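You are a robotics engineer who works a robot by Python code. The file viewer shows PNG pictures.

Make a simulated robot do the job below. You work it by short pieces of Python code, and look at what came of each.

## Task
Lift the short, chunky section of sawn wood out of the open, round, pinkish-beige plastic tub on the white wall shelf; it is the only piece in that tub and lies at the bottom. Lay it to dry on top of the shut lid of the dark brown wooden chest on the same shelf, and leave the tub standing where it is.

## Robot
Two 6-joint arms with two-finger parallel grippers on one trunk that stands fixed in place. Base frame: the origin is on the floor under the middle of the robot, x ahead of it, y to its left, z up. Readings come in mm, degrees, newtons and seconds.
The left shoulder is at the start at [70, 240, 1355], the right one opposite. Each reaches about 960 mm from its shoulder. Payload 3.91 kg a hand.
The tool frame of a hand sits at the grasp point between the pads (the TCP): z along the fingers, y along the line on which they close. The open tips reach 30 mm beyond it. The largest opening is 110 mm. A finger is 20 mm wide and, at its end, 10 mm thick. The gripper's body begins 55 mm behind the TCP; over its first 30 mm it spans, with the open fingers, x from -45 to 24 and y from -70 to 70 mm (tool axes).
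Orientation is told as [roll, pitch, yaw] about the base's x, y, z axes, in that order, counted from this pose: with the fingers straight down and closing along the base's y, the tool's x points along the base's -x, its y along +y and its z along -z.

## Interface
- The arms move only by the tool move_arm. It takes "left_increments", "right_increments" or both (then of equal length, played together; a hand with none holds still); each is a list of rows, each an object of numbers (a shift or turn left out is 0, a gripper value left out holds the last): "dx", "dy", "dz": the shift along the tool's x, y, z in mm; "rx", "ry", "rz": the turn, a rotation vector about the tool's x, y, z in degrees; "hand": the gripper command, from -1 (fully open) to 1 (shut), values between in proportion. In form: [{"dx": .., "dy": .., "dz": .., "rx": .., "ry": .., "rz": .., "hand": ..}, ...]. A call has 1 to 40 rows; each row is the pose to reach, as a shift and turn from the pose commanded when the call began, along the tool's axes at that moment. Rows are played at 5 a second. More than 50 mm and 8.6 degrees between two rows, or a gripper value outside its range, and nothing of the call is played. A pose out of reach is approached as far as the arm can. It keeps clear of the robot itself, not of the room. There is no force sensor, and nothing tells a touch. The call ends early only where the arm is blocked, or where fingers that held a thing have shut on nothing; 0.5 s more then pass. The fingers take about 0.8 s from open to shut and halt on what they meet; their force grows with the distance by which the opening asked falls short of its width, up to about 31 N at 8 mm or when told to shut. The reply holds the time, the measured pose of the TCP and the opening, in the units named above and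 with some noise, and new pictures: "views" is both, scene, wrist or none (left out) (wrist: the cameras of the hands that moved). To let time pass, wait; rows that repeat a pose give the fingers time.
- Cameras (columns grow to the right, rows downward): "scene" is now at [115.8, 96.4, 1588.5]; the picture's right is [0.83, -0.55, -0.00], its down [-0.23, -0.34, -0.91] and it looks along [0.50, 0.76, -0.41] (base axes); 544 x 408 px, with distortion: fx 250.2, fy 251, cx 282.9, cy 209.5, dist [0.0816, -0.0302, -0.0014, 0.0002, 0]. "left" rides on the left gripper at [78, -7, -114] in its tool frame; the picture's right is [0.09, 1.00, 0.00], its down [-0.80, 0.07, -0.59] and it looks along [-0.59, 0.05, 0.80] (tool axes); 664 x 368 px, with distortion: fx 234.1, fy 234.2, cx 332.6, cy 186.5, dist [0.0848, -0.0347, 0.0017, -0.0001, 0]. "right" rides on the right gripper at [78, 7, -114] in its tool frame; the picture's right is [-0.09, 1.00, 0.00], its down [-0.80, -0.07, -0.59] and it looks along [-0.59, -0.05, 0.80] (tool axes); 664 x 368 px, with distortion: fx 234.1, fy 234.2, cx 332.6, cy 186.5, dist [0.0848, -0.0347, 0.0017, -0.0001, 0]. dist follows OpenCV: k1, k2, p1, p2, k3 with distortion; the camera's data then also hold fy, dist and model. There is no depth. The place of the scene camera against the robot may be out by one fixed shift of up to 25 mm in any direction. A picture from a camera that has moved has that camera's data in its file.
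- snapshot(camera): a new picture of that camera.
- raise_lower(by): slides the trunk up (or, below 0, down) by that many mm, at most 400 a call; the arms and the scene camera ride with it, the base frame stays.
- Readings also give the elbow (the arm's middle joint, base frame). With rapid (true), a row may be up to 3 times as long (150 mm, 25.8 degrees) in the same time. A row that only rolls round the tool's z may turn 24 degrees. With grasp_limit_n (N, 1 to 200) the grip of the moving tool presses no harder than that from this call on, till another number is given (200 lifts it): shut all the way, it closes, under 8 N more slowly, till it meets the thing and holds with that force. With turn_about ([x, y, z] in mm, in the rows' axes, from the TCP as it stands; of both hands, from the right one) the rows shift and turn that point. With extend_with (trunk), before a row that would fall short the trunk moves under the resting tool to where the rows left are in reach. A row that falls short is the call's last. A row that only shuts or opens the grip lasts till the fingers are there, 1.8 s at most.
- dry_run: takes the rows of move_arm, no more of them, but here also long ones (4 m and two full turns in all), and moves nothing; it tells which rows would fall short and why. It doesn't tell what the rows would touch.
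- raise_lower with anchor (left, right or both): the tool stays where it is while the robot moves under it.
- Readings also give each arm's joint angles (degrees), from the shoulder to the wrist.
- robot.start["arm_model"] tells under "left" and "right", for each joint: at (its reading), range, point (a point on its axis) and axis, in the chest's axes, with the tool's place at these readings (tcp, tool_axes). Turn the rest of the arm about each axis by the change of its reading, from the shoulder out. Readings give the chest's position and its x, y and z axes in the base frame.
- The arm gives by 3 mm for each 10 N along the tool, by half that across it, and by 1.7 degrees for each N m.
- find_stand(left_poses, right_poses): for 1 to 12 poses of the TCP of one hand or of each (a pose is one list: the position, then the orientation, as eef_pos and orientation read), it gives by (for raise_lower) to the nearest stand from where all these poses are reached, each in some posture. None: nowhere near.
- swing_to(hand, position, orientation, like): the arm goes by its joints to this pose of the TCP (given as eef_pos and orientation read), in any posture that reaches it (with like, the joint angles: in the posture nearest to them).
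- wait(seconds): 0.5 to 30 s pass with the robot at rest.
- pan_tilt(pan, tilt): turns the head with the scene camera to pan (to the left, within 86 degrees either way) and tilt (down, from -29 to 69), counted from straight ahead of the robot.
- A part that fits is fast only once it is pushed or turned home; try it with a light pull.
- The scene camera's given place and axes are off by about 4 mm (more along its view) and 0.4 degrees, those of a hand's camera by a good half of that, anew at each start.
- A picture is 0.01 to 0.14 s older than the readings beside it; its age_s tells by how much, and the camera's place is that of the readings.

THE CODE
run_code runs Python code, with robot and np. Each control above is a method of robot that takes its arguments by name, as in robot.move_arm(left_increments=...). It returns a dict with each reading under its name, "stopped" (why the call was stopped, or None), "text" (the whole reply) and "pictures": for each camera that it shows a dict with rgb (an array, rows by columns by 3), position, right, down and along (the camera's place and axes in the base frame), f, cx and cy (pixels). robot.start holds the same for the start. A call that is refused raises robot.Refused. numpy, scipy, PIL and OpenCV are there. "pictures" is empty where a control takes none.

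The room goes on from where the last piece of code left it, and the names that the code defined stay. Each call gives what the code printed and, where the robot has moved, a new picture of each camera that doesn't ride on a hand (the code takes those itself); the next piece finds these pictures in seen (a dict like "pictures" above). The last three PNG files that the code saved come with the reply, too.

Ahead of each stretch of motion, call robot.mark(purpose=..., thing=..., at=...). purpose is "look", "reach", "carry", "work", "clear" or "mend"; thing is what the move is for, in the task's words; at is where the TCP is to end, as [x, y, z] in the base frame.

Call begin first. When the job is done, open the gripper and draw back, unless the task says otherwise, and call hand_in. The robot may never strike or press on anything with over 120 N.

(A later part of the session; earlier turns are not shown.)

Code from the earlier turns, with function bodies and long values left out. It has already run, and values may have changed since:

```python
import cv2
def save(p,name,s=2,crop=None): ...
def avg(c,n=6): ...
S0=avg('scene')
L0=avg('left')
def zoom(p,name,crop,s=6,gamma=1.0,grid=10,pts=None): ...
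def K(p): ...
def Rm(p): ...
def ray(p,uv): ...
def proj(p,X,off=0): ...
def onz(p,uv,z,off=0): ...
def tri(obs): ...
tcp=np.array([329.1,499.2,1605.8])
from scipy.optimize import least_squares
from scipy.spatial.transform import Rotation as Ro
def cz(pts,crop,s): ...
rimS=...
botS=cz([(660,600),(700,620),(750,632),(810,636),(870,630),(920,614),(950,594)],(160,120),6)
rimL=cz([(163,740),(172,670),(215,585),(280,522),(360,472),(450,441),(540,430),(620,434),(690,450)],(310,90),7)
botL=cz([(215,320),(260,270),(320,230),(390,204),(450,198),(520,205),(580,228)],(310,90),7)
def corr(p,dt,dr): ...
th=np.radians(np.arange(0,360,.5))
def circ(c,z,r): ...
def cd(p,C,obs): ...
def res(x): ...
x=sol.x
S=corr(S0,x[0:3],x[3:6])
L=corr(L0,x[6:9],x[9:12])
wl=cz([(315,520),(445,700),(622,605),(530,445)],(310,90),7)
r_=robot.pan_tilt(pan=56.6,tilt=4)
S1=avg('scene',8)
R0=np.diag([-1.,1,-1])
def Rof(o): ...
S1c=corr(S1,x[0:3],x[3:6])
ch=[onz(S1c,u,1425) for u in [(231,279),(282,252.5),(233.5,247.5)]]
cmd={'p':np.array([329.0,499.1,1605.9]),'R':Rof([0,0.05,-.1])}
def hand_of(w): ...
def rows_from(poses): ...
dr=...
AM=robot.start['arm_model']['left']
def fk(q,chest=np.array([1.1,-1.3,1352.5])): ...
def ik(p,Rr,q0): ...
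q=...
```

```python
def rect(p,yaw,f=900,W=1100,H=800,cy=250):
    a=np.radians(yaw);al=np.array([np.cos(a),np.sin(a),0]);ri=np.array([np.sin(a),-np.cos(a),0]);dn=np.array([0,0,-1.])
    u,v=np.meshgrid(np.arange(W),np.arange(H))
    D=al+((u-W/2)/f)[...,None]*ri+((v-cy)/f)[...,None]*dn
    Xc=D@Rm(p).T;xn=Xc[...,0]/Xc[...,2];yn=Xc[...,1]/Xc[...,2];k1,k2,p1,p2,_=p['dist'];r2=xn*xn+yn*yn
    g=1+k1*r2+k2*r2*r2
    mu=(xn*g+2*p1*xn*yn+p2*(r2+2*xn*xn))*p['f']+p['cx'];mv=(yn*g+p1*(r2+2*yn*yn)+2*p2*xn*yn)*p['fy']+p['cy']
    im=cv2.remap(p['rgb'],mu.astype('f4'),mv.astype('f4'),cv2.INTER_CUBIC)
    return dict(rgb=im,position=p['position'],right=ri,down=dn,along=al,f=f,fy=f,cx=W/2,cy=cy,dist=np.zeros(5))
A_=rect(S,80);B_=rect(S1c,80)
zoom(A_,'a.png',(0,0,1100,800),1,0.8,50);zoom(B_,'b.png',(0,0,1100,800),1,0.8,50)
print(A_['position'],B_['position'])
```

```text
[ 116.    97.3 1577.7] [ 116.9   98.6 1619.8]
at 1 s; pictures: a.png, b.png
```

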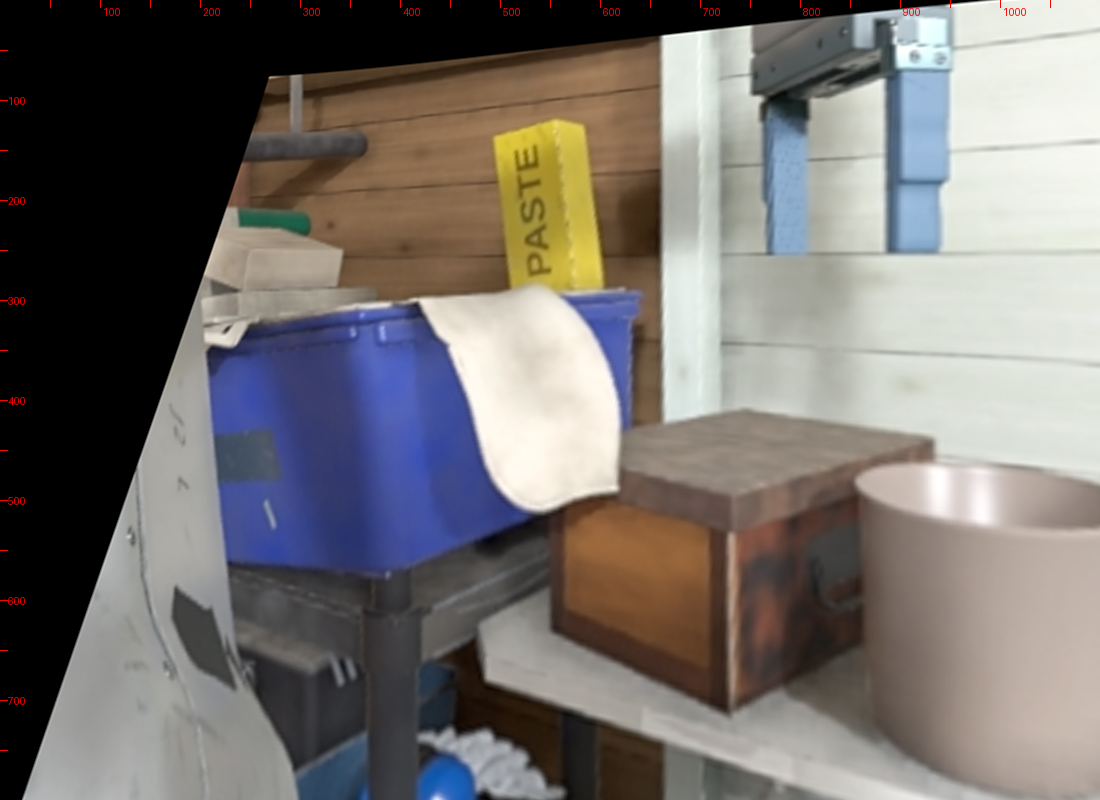

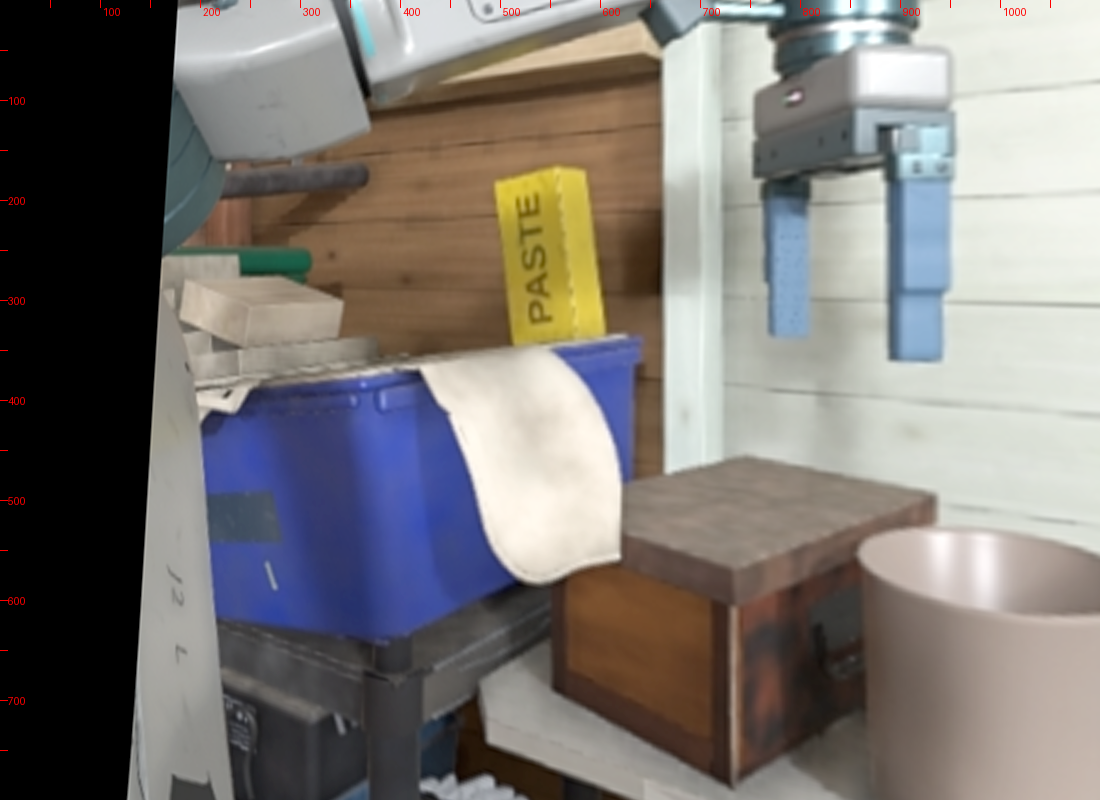

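```python
edge=np.r_[np.linspace([92,675,1543],[340,895,1543],30),np.linspace([92,675,1543],[-60,850,1543],20),np.linspace([131,695,1545],[199,640,1419],10),np.linspace([230,750,1550],[262,668,1470],10)]
def segd(a,b,E):
    t=np.clip((E-a)@(b-a)/((b-a)@(b-a)),0,1);return np.linalg.norm(E-(a+t[:,None]*(b-a)),axis=1).min()
for dz in(-120,-80,-40,0,40,85):
    print('trunk',dz)
    for p,yw in [([479,593,1520],40),([479,593,1340],40),([425,785,1500],35),([425,785,1465],35),([450,790,1465],35)]:
        q=ik(np.array(p)-[0,0,dz],Rof([0,0,yw]),q);pts=[a+[0,0,dz] for a in fk(q)[2]]
        print('  ',p,q,pts[3],round(segd(pts[1],pts[3],edge)),round(segd(pts[3],pts[4],edge)),round(segd(pts[4],pts[5],edge)))
```

```text
trunk -120
   [479, 593, 1520] [ -15.1  148.    -0.    47.5  146.7 -111.2   17.4] [ 179.   456.3 1563.9] 227 222 222
   [479, 593, 1340] [ -7.  134.2  -0.   79.8 134.6 -90.2  32.7] [ 123.8  533.2 1514.5] 144 124 118
   [425, 785, 1500] [ -33.8  136.8    0.     6.   137.1 -120.9  -19.3] [ 252.3  519.8 1470.5] 141 106 107
   [425, 785, 1465] [ -36.2  135.3    0.     6.   138.6 -120.2  -19.4] [ 257.5  527.7 1456.7] 132 90 91
   [450, 790, 1465] [ -38.   136.     0.     6.   140.6 -118.3  -18. ] [ 266.5  524.2 1453.3] 138 96 97
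trunk -80
   [479, 593, 1520] [ -11.8  145.3   -0.    57.3  144.7 -105.3   21.4] [ 157.7  472.5 1599.2] 220 220 230
   [479, 593, 1340] [ -6.9 130.6  -0.   84.2 131.  -87.   35.6] [ 121.   550.4 1535.8] 128 121 116
   [425, 785, 1500] [ -36.5  135.1   -0.     6.   138.9 -120.1  -19.5] [ 258.2  528.8 1494.6] 141 113 117
   [425, 785, 1465] [ -22.9  131.9    0.    29.5  133.  -110.2   -8.7] [ 194.1  544.3 1517.8] 129 101 100
   [450, 790, 1465] [ -38.4  134.2   -0.     9.8  141.4 -115.7  -16.6] [ 262.6  533.1 1484.9] 136 103 107
trunk -40
   [479, 593, 1520] [  -9.6  142.4   -0.    65.1  142.3 -100.3   24.9] [ 143.   489.4 1630.1] 211 211 235
   [479, 593, 1340] [ -7.3 127.   -0.   88.  127.2 -84.   38.4] [ 120.3  566.7 1555.3] 113 113 115
   [425, 785, 1500] [ -21.9  131.5    0.    31.2  132.5 -109.4   -7.8] [ 189.2  546.4 1557.6] 145 128 126
   [425, 785, 1465] [ -16.9  128.3   -0.    41.   129.  -104.9   -2.9] [ 162.4  561.1 1550.3] 125 107 102
   [450, 790, 1465] [ -26.   130.7    0.    31.8  134.9 -105.5   -7. ] [ 204.4  550.  1544.9] 139 114 114
trunk 0
   [479, 593, 1520] [ -8.1 139.3   0.   71.7 139.5 -95.9  28.1] [ 132.8  506.8 1657.9] 208 208 234
   [479, 593, 1340] [ -8.2 123.4   0.   91.  123.2 -81.3  40.9] [ 121.2  581.6 1573.5] 103 103 117
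   [425, 785, 1500] [ -16.4  127.8   -0.    42.1  128.5 -104.4   -2.3] [ 159.4  563.2 1588.6] 138 130 128
   [425, 785, 1465] [ -13.1  124.5    0.    48.9  125.  -101.1    1.5] [ 141.4  577.3 1574.5] 114 105 103
   [450, 790, 1465] [ -21.5  127.3    0.    41.6  131.2 -100.4   -2.2] [ 178.9  565.2 1577.3] 136 119 118
trunk 40
   [479, 593, 1520] [ -7.2 135.9   0.   77.3 136.3 -92.   31.2] [ 126.   524.4 1682.9] 208 208 235
   [479, 593, 1340] [ -9.8 120.   -0.   93.5 119.4 -78.6  43.1] [ 123.7  594.4 1591.5] 99 99 119
   [425, 785, 1500] [ -12.7  124.     0.    49.7  124.6 -100.7    1.9] [ 139.3  579.2 1612.2] 127 125 129
   [425, 785, 1465] [-10.3 120.5  -0.   55.  121.  -98.1   5. ] [ 126.2  592.6 1594.1] 103 99 103
   [450, 790, 1465] [-18.8 123.9  -0.   48.5 127.7 -96.3   1.4] [ 161.8  579.5 1603.3] 133 123 120
trunk 85
   [479, 593, 1520] [ -6.8 132.   -0.   82.7 132.4 -88.2  34.5] [ 121.8  544.  1708.1] 212 213 238
   [479, 593, 1340] [-12.4 116.6  -0.   95.4 115.4 -75.3  45. ] [ 128.4  605.7 1613.3] 105 105 123
   [425, 785, 1500] [ -9.7 119.4  -0.   56.3 120.  -97.5   5.8] [ 123.   596.3 1633.4] 124 124 131
   [425, 785, 1465] [ -7.9 115.7   0.   60.3 116.3 -95.5   8.3] [ 113.5  608.5 1611.8] 98 98 103
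   [450, 790, 1465] [-17.  120.   -0.   54.4 124.  -92.4   4.7] [ 148.3  594.2 1628.5] 130 127 123
at 1 s; pictures: none, as the robot has not moved
```

```python
from scipy.spatial.transform import Slerp
def ease(n): 
    t=np.arange(1,n+1)/n; return .5-.5*np.cos(np.pi*t)
cmd['w']=110.
def play(poses,**kw):
    rr=robot.move_arm(left_increments=rows_from(poses),**kw)
    cmd['p']=np.array(poses[-1][0],float);cmd['R']=poses[-1][1]
    if poses[-1][2] is not None: cmd['w']=poses[-1][2]
    print('stopped',rr['stopped']);print({k:rr[k] for k in('t','left_eef_pos','left_orientation','left_width','left_elbow','left_joint angles','chest position')})
    return rr
def line(p,Rr,w,n):
    sl=Slerp([0,1],Ro.from_matrix([cmd['R'],Rr]))
    return [(cmd['p']+(np.array(p)-cmd['p'])*s,sl(min(s,1)).as_matrix(),None if w is None else cmd['w']+(w-cmd['w'])*s) for s in ease(n)]
robot.mark(purpose='reach',thing='section of sawn wood in the tub',at=[479,593,1500])
rr=play(line([479,593,1500],Rof([0,0,40]),80,9))
L1=avg('left',10);S2=avg('scene',6)
save(L1,'a.png',2);zoom(L1,'b.png',(230,30,440,220),5,0.6)
```

```text
stopped None
{'t': 4.4, 'left_eef_pos': [476.4, 596.8, 1500.7], 'left_orientation': [0.0, -0.2, 40.0], 'left_width': 80.0, 'left_elbow': [123.5, 518.2, 1648.7], 'left_joint angles': [-6.4, 137.0, 0.0, 75.4, 137.1, -94.2, 30.0], 'chest position': [1.6, -1.0, 1352.5]}
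at 4 s; pictures: scene, a.png, b.png
```

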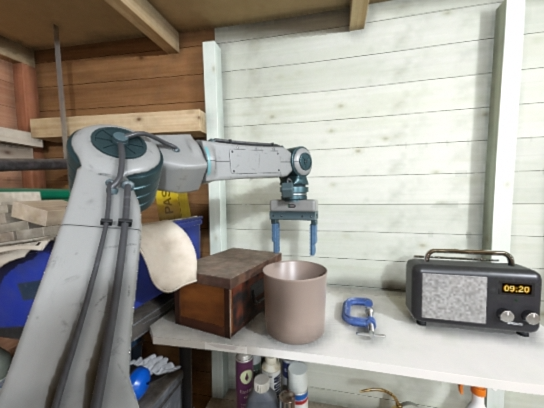

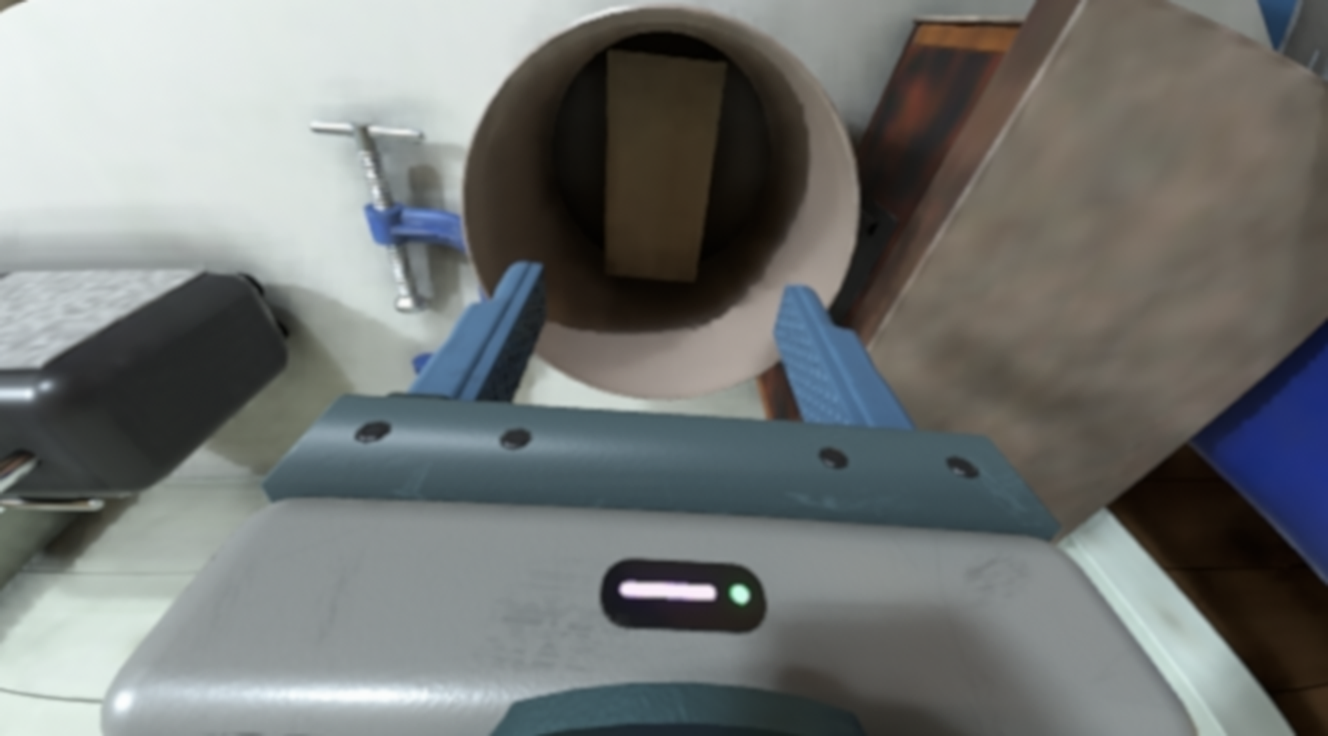

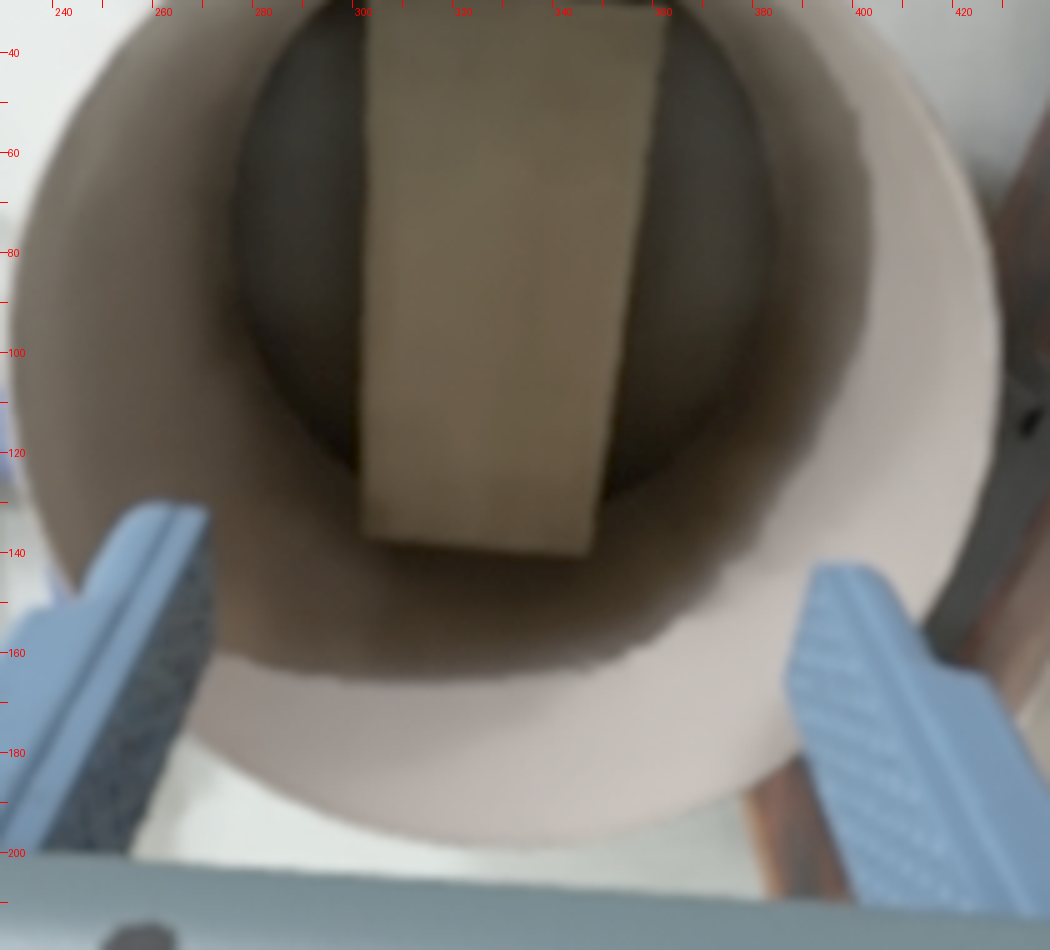

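```python
sn=robot.snapshot(camera='left');print(sn['text'])
print(L1['position'],sn['pictures']['left']['position'])
zoom(L1,'a.png',(220,0,440,210),5,0.6)
zoom(L1,'b.png',(420,0,664,290),4,0.8)
zoom(S2,'c.png',(240,185,350,355),6,0.8)
```

```text
taken
[ 420.5  540.1 1614.2] [ 420.5  540.1 1614.2]
at 4 s; pictures: a.png, b.png, c.png
```

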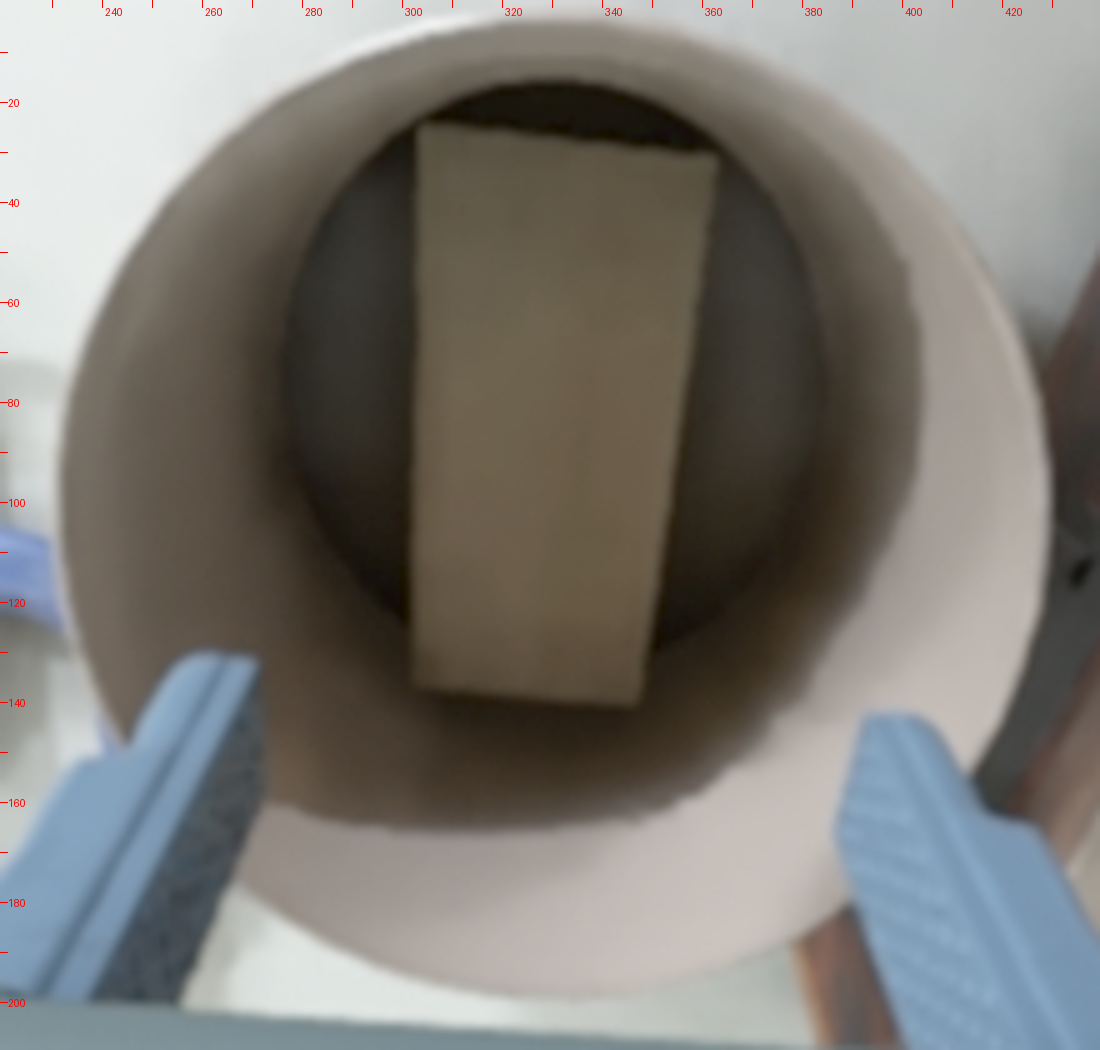

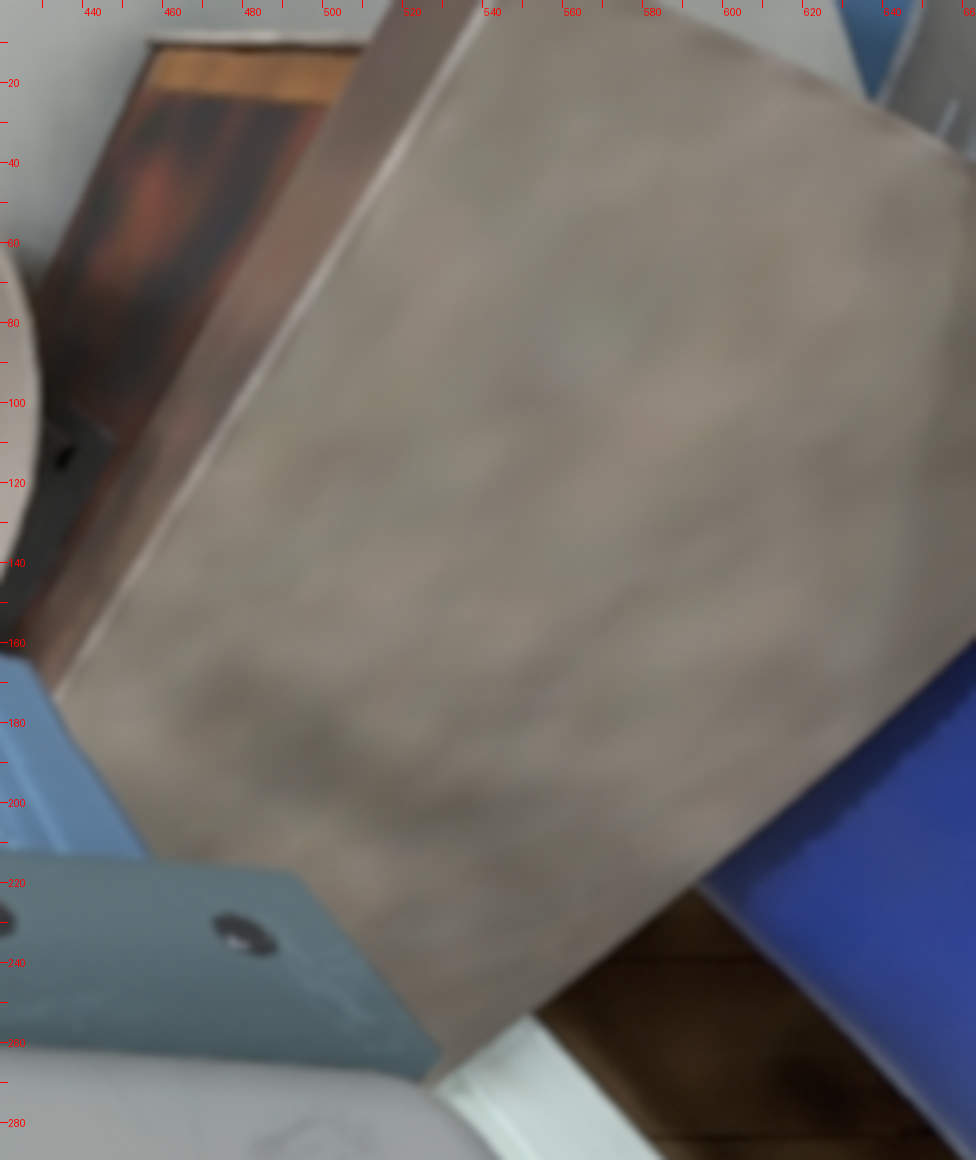

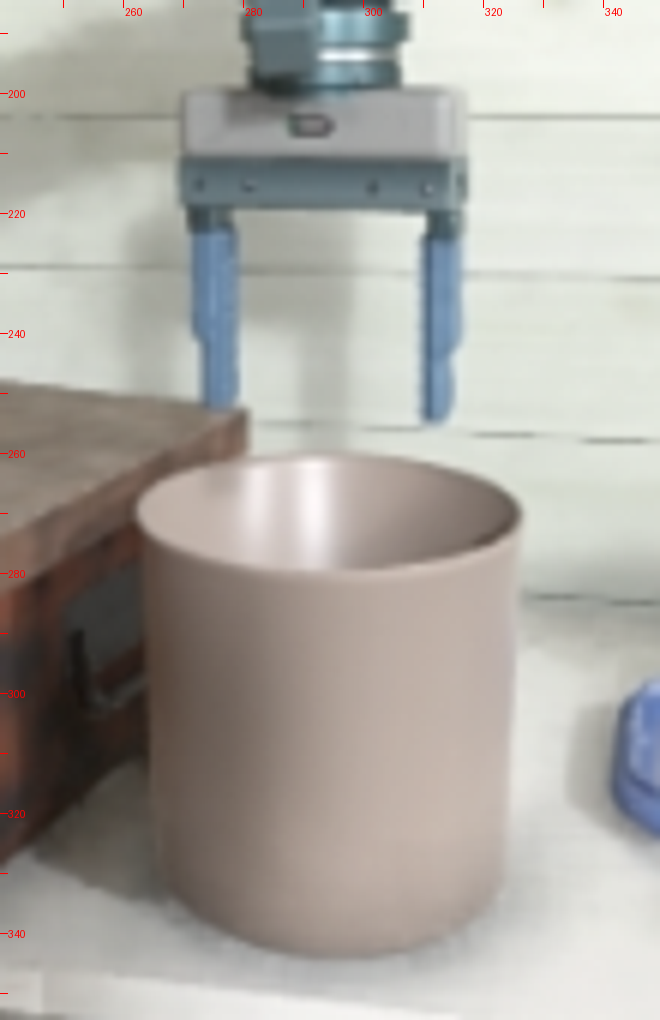

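```python
rimL1=cz([(57,490),(68,385),(105,275),(170,175),(260,93),(560,11),(720,42),(850,118),(960,230),(1025,355),(1053,490),(1042,620),(1000,740),(790,943),(690,982),(560,997),(430,984),(320,944),(245,893),(100,710),(70,620)],(220,0),5)
floorL1=cz([(281,390),(295,275),(340,190),(390,143),(480,92),(550,80),(620,90),(680,122),(770,210),(812,305),(826,410),(800,520),(740,598),(670,645),(400,618),(340,555),(298,480)],(220,0),5)
wL1=cz([(417,122),(718,156),(640,707),(413,686)],(220,0),5)
rimS2=cz([(135,510),(170,478),(240,459),(325,453),(410,460),(490,484),(524,516),(490,556),(420,579),(330,586),(240,577),(170,553)],(240,185),6)
botS2=cz([(180,905),(240,940),(330,956),(410,946),(470,921)],(240,185),6)
def corrc(p,dt,dr,fix=0):
    M=Rm(p);return corr(p,M.T@dt+fix,M.T@dr)
tcp1=np.array([476.4,596.8,1500.7]);Rt1=Rof([0,-.2,40]);Rt0=Rof([0,0,-.1])
def blk(x):
    cx_,cy_,z,l,w,a=x;u=np.array([np.cos(np.radians(a)),np.sin(np.radians(a)),0]);v=np.array([-u[1],u[0],0]);C=np.array([cx_,cy_,z])
    return np.array([C-u*l/2-v*w/2,C-u*l/2+v*w/2,C+u*l/2+v*w/2,C+u*l/2-v*w/2])
def res2(x):
    S=corrc(S0,np.zeros(3),x[3:6],x[0:3]);Sb=corrc(S2,np.zeros(3),x[3:6]+x[36:39],x[0:3]);L=corrc(L0,x[6:9],x[9:12]);Lb=corrc(L1,x[6:9]+x[33:36],x[9:12]+x[39:42])
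    c=x[12:14];zt,zb,R,r=x[14:18]
    A,B,C=x[18:21],np.r_[x[21:23],zb],np.r_[x[23:25],x[20]]
    W=blk(x[25:31])
    o=[x[0:3]/14,x[3:6]/.3,x[6:9]/2,x[9:12]/.2,x[33:36]/.5,x[36:42]/.1]
    o+=[cd(S,circ(c,zt,R),rimS)/.8,cd(S,circ(c,zb,r),botS)/1,cd(L,circ(c,zt,R),rimL)/.8,cd(L,circ(c,zb,r),botL)/1]
    o+=[cd(Sb,circ(c,zt,R),rimS2)/.8,cd(Sb,circ(c,zb,r),botS2)/1,cd(Lb,circ(c,zt,R),rimL1)/.8,cd(Lb,circ(c,x[31],x[32]),floorL1)/1]
    o+=[((proj(S,[A,B,C])-[(230.2,167.7),(234,221.3),(230.8,143)])/.7).ravel(),((proj(L,[A,B,C])-[(437,94.5),(414.5,74),(599,194.8)])/.7).ravel()]
    o+=[((proj(Lb,[B])-[(456,8.5)])/1.5).ravel()]
    o+=[((proj(Lb,W)-wL1)/.6).ravel(),((proj(L,W[[3,2]])-wl[1:3])/.6).ravel()]
    o+=[((proj(S,[tcp+[-10,-55,-30],tcp+[10,55,-30]])-[(267.5,93),(245.5,93.3)])/.8).ravel()]
    o+=[((proj(Sb,[tcp1+Rt1@[0,45,30],tcp1+Rt1@[0,-45,30]])-cz([(220,408),(436,423)],(240,185),6))/.6).ravel()]
    o+=[((proj(L,[tcp+[-10,-55,-30],tcp+[-10,55,-30],tcp+[10,55,-30]])-[(247.5,130),(413,143),(404.5,167)])/1).ravel()]
    return np.concatenate(o)
y0=np.r_[x[0:3],np.zeros(9),x[12:25],479,593,1340,110,55,40,1290,68,np.zeros(9)]
sol=least_squares(res2,y0,jac='3-point');y=sol.x
sd=np.sqrt(np.diag(np.linalg.inv(sol.jac.T@sol.jac)))
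print('cam',y[:12]);print('tub',y[12:18],sd[12:18]);print('chest',y[18:25],sd[18:25]);print('block',y[25:31],sd[25:31]);print('floor',y[31:33],sd[31:33]);print(sol.cost,res2(y))
Lb=corrc(L1,y[6:9]+y[33:36],y[9:12]+y[39:42])
print([onz(Lb,u,y[20]) for u in cz([(482,0),(58,695),(976,640),(430,1085),(660,0),(976,165)],(420,0),4)])
```

```text
cam [  6.6  10.9 -10.8  -0.2   0.    0.1  -0.6   2.1  -0.4  -0.2   0.3   0.1]
tub [ 476.3  593.5 1432.  1292.4   78.1   71.7] [0.8 0.7 1.  2.1 0.5 1.1]
chest [ 323.5  626.1 1428.3  327.9  638.6  451.1  923.8] [1.  1.4 1.9 1.1 1.3 2.2 3.6]
block [ 476.7  590.7 1334.4  117.    58.8   39.7] [1.3 1.  4.4 2.1 1.1 0.3]
floor [1297.7   67.7] [3.3 0.7]
35.8184589697361 [ 0.5  0.8 -0.8 -0.7  0.1  0.2 -0.3  1.  -0.2 -0.9  1.4  0.6  0.  -0.6
 -0.6  2.2 -0.4 -0.1  0.7  0.1  0.1  0.5  1.1  1.   0.7  0.6  0.6  0.6
  0.2 -0.8 -0.5 -0.1  0.  -0.   0.3  0.3  0.3  0.3  0.1  0.  -0.1 -0.2
 -0.4 -0.6  0.1  0.3  0.5  0.   0.  -0.2 -0.7 -0.8 -0.8  0.7  0.5  0.3
  0.2  0.   0.1  0.3  0.1  0.4  0.5  0.6  0.5  0.1 -0.2  0.4  1.4  1.7
  1.5  0.7 -0.6 -0.4 -0.4 -0.7 -0.6 -1.3 -0.5  0.5  1.2  1.6 -0.2 -0.4
 -1.6 -1.  -0.2  0.8  1.2  1.9  0.3 -0.1 -1.  -0.4  0.2 -0.3 -0.4 -0.9
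  0.5  0.9  0.6 -0.2  0.2  0.4  0.3 -1.  -1.2 -1.   0.3  1.1  0.2 -0.6
 -0.6 -0.5  0.4 -1.1  0.7  0.3 -1.2 -0.7 -0.8 -0.2  0.5 -0.4  0.6 -0.2
  0.1  1.3 -0.4  0.1 -0.1 -0.2  0.1 -0.4 -0.6 -0.1 -0.  -0.1  0.   1.4
  0.3 -0.3  0.9 -0.   0.  -0.4 -0.9 -0.5 -0.8 -0.  -0.1 -0.8  0.  -0.4
  0.9]
[array([ 330.3,  629. , 1428.3]), array([ 441.2,  697.2, 1428.3]), array([ 289.3,  828.5, 1428.3]), array([ 438.6,  914.7, 1428.3]), array([ 310.3,  648.2, 1428.3]), array([ 272.2,  712.1, 1428.3])]
at 4 s; pictures: none, as the robot has not moved
```

```python
S1d=corrc(S1,np.zeros(3),y[3:6]+y[36:39],y[0:3])
d=ray(S1d,(206.6,129.2));o=S1d['position']
for yy in(480,493,507): print('camera housing low corner',o+d*(yy-o[1])/d[1]-tcp)
cmd['p']=np.array([476.3,596.3,1500.5])
u=np.array([np.cos(np.radians(40)),np.sin(np.radians(40))]);v=np.array([-u[1],u[0]])
g=y[12:14]-4*u-1.5*v;print(g)
robot.mark(purpose='reach',thing='section of sawn wood in the tub',at=[float(g[0]),float(g[1]),1340])
rr=play(line([g[0],g[1],1392],Rof([0,0,40]),80,7))
L2=avg('left',10);S3=avg('scene',6)
zoom(L2,'a.png',(0,0,664,368),2,0.6,20);zoom(L2,'b.png',(220,0,440,220),5,0.5);zoom(S3,'c.png',(240,195,350,355),6,0.8)
print(L2['position'])
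```

```text
camera housing low corner [-91.9 -19.2 103.3]
camera housing low corner [-88.   -6.2 106.4]
camera housing low corner [-83.7   7.8 109.8]
[474.2 589.7]
stopped None
{'t': 6.2, 'left_eef_pos': [476.5, 589.0, 1392.7], 'left_orientation': [0.0, -0.1, 40.0], 'left_width': 80.0, 'left_elbow': [115.3, 566.8, 1600.9], 'left_joint angles': [-5.5, 127.4, 0.0, 88.7, 127.4, -85.2, 38.8], 'chest position': [2.2, -0.4, 1353.5]}
[ 419.1  533.9 1506.1]
at 6 s; pictures: scene, a.png, b.png, c.png
```

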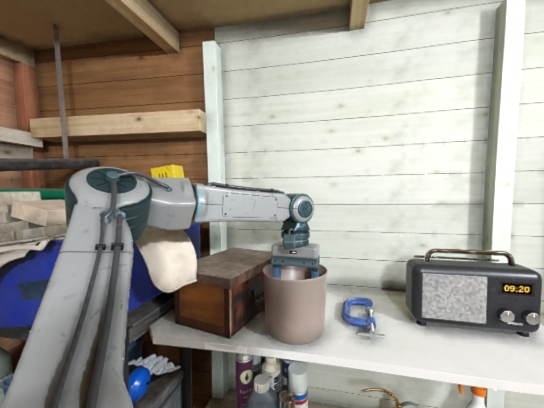

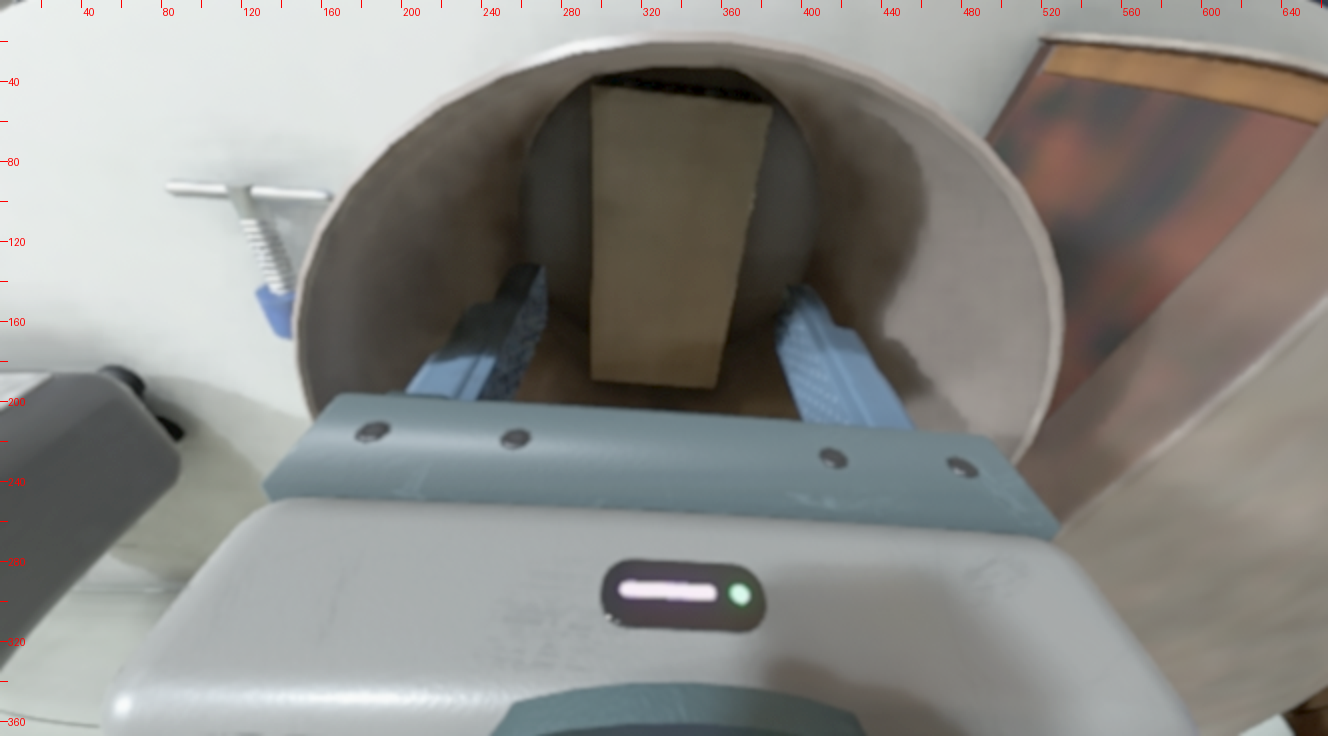

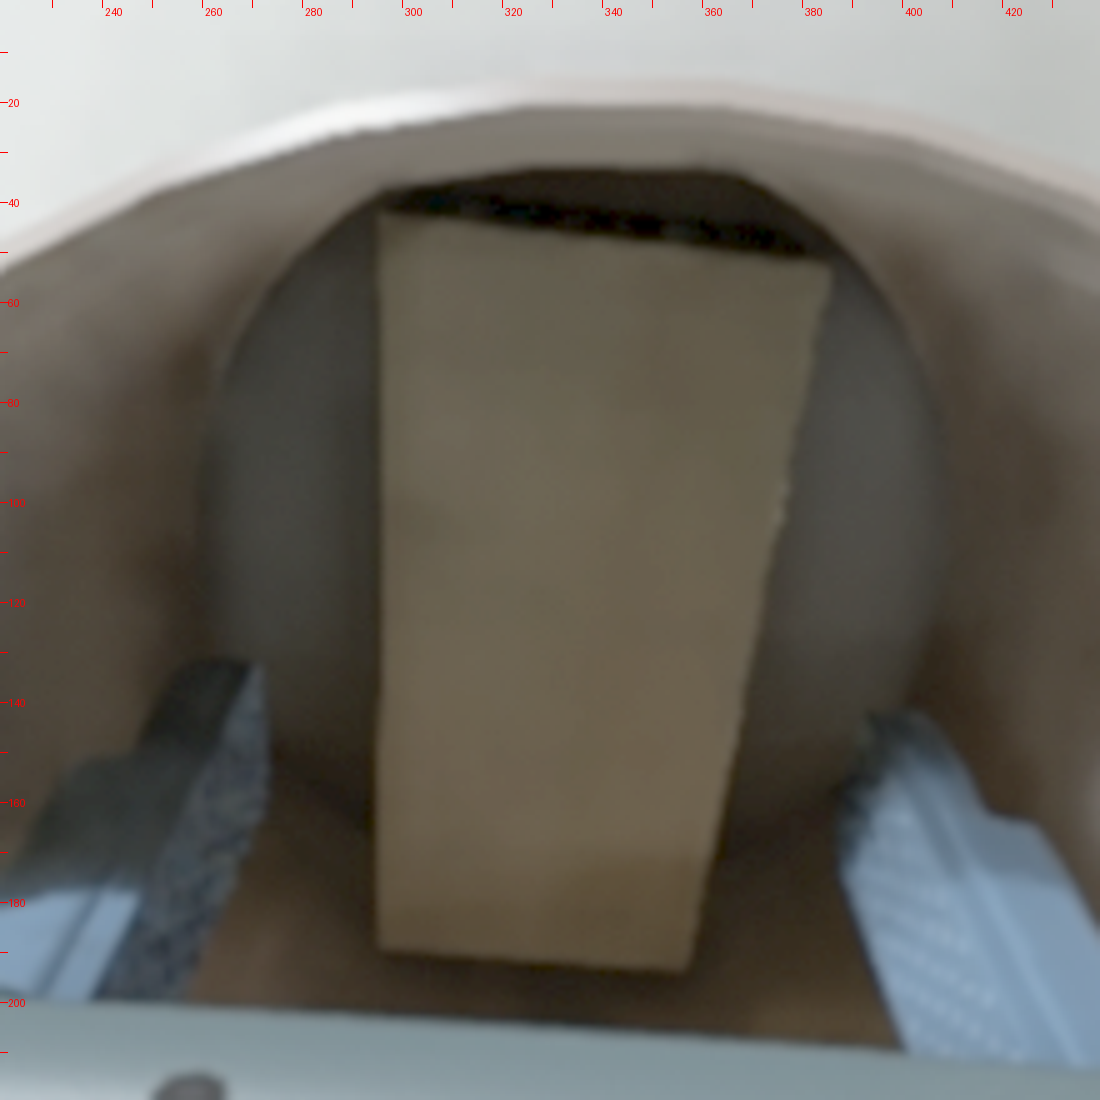

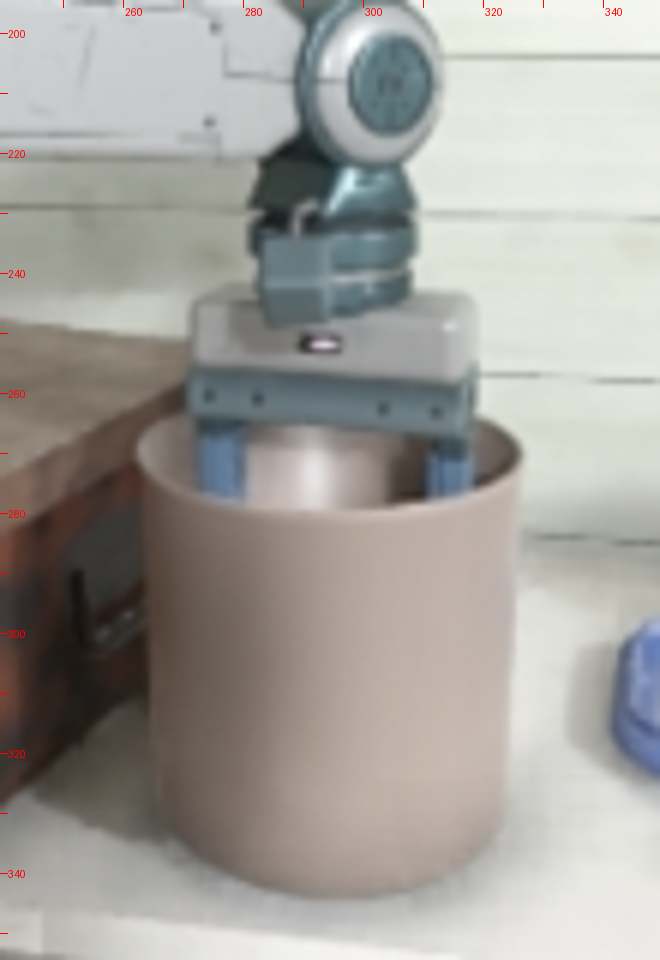

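```python
wL2=cz([(378,210),(832,264),(689,972),(377,948)],(220,0),5)
rimL2=cz([(294,340),(301,275),(329,200),(378,141),(447,90),(560,44),(690,31),(800,49),(900,85),(980,140),(1036,205),(1060,270),(1064,330),(1052,400),(1030,450),(306,405)],(0,0),2)
floorL2=cz([(197,510),(213,385),(275,285),(384,190),(530,168),(730,173),(830,238),(890,320),(935,420),(947,520),(925,660)],(220,0),5)
def res3(x):
    Lc=corrc(L2,x[6:9]+x[42:45],x[9:12]+x[45:48]);c=x[12:14]
    return np.r_[res2(x),x[42:45]/.8,x[45:48]/.1,((proj(Lc,blk(x[25:31]))-wL2)/.6).ravel(),cd(Lc,circ(c,x[14],x[16]),rimL2)/1.5,cd(Lc,circ(c,x[31],x[32]),floorL2)/1.5,((proj(Lc,[np.r_[x[21:23],x[15]]])-[(519,17.5)])/1.5).ravel()]
sol=least_squares(res3,np.r_[y,np.zeros(6)],jac='3-point');z=sol.x
sd=np.sqrt(np.diag(np.linalg.inv(sol.jac.T@sol.jac)))
print('cam',z[:12],z[33:]);print('tub',z[12:18],sd[12:18]);print('chest',z[18:25],sd[18:25]);print('block',z[25:31],sd[25:31]);print('floor',z[31:33],sd[31:33]);print(sol.cost,res3(z)[-45:])
Lc=corrc(L2,z[6:9]+z[42:45],z[9:12]+z[45:48])
tcp2=L2['position']-Rof([0,-.1,40])@[78,-7,-114];print(tcp2)
ft=[onz(Lc,a,tcp2[2]-30) for a in[(271.5,131.5),(392,142),(386.3,166)]];print(ft,(ft[0]+ft[2])/2)
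```

```text
cam [  5.1   8.5 -10.5  -0.2   0.    0.1  -0.6   2.4  -0.3  -0.1   0.3   0.2] [ 0.1 -0.4 -0.4  0.2 -0.1 -0.   0.   0.   0.  -0.2  0.9  0.2  0.   0.
 -0. ]
tub [ 476.2  593.5 1431.6 1290.2   78.3   71.2] [0.7 0.7 0.9 1.8 0.5 1. ]
chest [ 323.4  626.3 1427.7  328.3  638.9  451.1  924.1] [1.  1.4 1.9 0.9 1.1 2.1 3.4]
block [ 477.   591.2 1330.7  118.5   59.3   39.5] [1.  0.9 2.7 1.5 0.8 0.2]
floor [1296.8   67.9] [2.7 0.6]
52.848578052218336 [-0.3  0.9 -0.3  1.1  0.2  0.2  0.3 -0.  -0.9  0.4  0.4 -0.3 -0.7 -0.
  0.4  0.4 -0.8 -0.7  0.8  0.8  0.8  0.9  0.1 -1.4 -0.9 -0.3  1.1  0.7
 -0.   0.3  0.8 -0.9  0.   1.3  0.7  0.8 -2.8  0.4  0.3 -0.6 -0.5 -0.7
 -0.1  1.6 -0.2]
[ 474.5  589.5 1392.2]
[array([ 494.2,  552.1, 1362.2]), array([ 442.8,  614.2, 1362.2]), array([ 457.1,  626.8, 1362.2])] [ 475.6  589.4 1362.2]
at 6 s; pictures: none, as the robot has not moved
```

```python
S3c=corrc(S3,np.zeros(3),z[3:6]+z[36:39],z[0:3])
S0c=corrc(S0,np.zeros(3),z[3:6],z[0:3]);S1d=corrc(S1,np.zeros(3),z[3:6]+z[36:39],z[0:3])
A_=rect(S0c,80);B_=rect(S1d,80)
def match(uv,h=18):
    a=cv2.cvtColor(A_['rgb'],cv2.COLOR_RGB2GRAY);b=cv2.cvtColor(B_['rgb'],cv2.COLOR_RGB2GRAY)
    t=a[uv[1]-h:uv[1]+h+1,uv[0]-h:uv[0]+h+1];s=b[uv[1]-h+35:uv[1]+h+1+95,uv[0]-h-6:uv[0]+h+7]
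    m=cv2.matchTemplate(s,t,cv2.TM_CCOEFF_NORMED);_,mx,_,l=cv2.minMaxLoc(m)
    w=(uv[0]-6+l[0],uv[1]+35+l[1]);return w,round(mx,2),tri([(A_,uv),(B_,w)])[0]
for uv in[(300,318),(352,325),(382,325),(418,305),(450,345),(270,513),(530,508),(612,488),(730,525),(730,705),(635,297)]: print(uv,match(uv))
E=np.array(rr['left_elbow'])
def elb_axis(q):
    Rr=np.eye(3)
    for i in range(3):
        a=np.array(AM['axis'][i])
        if np.linalg.norm(a)>0: Rr=Rr@Ro.from_rotvec(a/np.linalg.norm(a)*np.radians(q[i]-AM['at'][i])).as_matrix()
    return Rr@np.array(AM['axis'][3])
ax=elb_axis(rr['left_joint angles']);print((ax*100))
e1=np.cross(ax,[1,0,0]);e1/=np.linalg.norm(e1);e2=np.cross(ax,e1)
pts=[E-ax*s for s in(0,20,40,60,80)]+[E+55*(np.cos(t)*e1+np.sin(t)*e2) for t in th[::20]]
zoom(S3,'a.png',(30,140,230,300),5,0.7,pts=proj(S3c,pts))
q=ik(np.array([475,590.5,1339]),Rof([0,0,40]),np.array(rr['left_joint angles']));print(fk(q)[2][3],100*elb_axis(q))
```

```text
(300, 318) ((297, 381), 0.94, array([  60.1,  729.2, 1532.4]))
(352, 325) ((352, 390), 0.96, array([  96.2,  704. , 1529.2]))
(382, 325) ((382, 389), 0.92, array([ 115.3,  710. , 1528.4]))
(418, 305) ((417, 367), 0.96, array([ 139. ,  725.1, 1540.5]))
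(450, 345) ((450, 410), 1.0, array([ 159. ,  693.6, 1516.1]))
(270, 513) ((271, 572), 0.97, array([  36. ,  776.9, 1389. ]))
(530, 508) ((529, 575), 0.98, array([ 207.9,  670.9, 1413.9]))
(612, 488) ((613, 553), 0.99, array([ 263.9,  678.5, 1422. ]))
(730, 525) ((731, 595), 0.95, array([ 324.9,  626.5, 1410.2]))
(730, 705) ((731, 772), 0.99, array([ 335.6,  653.9, 1285.8]))
(635, 297) ((636, 339), 0.85, array([ 362.9,  980.9, 1530.8]))
[ -7.5  60.7 -79.1]
[ 116.8  584.5 1569.9] [-10.4  53.9 -83.6]
at 6 s; pictures: a.png
```

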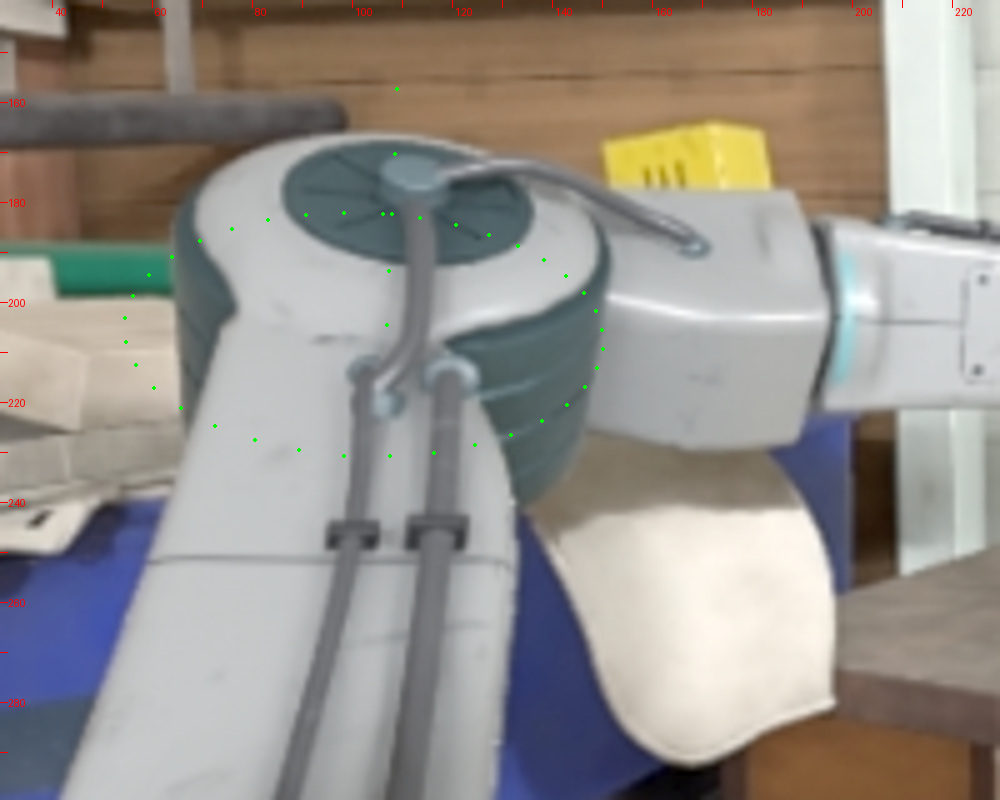

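```python
G=[475.0,590.6,1339]
robot.mark(purpose='reach',thing='section of sawn wood in the tub',at=G)
ps=line(G,Rof([0,0,39.7]),80,5)
ps+=[(np.array(G),Rof([0,0,39.7]),0)]
rr=play(ps)
L3=avg('left',6);S4=avg('scene',6)
zoom(L3,'a.png',(0,0,664,368),2,0.6,20);zoom(S4,'c.png',(240,195,350,355),6,0.8)
print(L3['position'])
```

```text
stopped None
{'t': 8.9, 'left_eef_pos': [476.6, 588.5, 1340.0], 'left_orientation': [0.0, -0.1, 40.0], 'left_width': 59.3, 'left_elbow': [114.6, 585.1, 1575.0], 'left_joint angles': [-7.0, 122.8, 0.0, 92.4, 122.5, -81.6, 42.0], 'chest position': [2.0, -0.4, 1353.5]}
[ 422.1  533.4 1453. ]
at 9 s; pictures: scene, a.png, c.png
```

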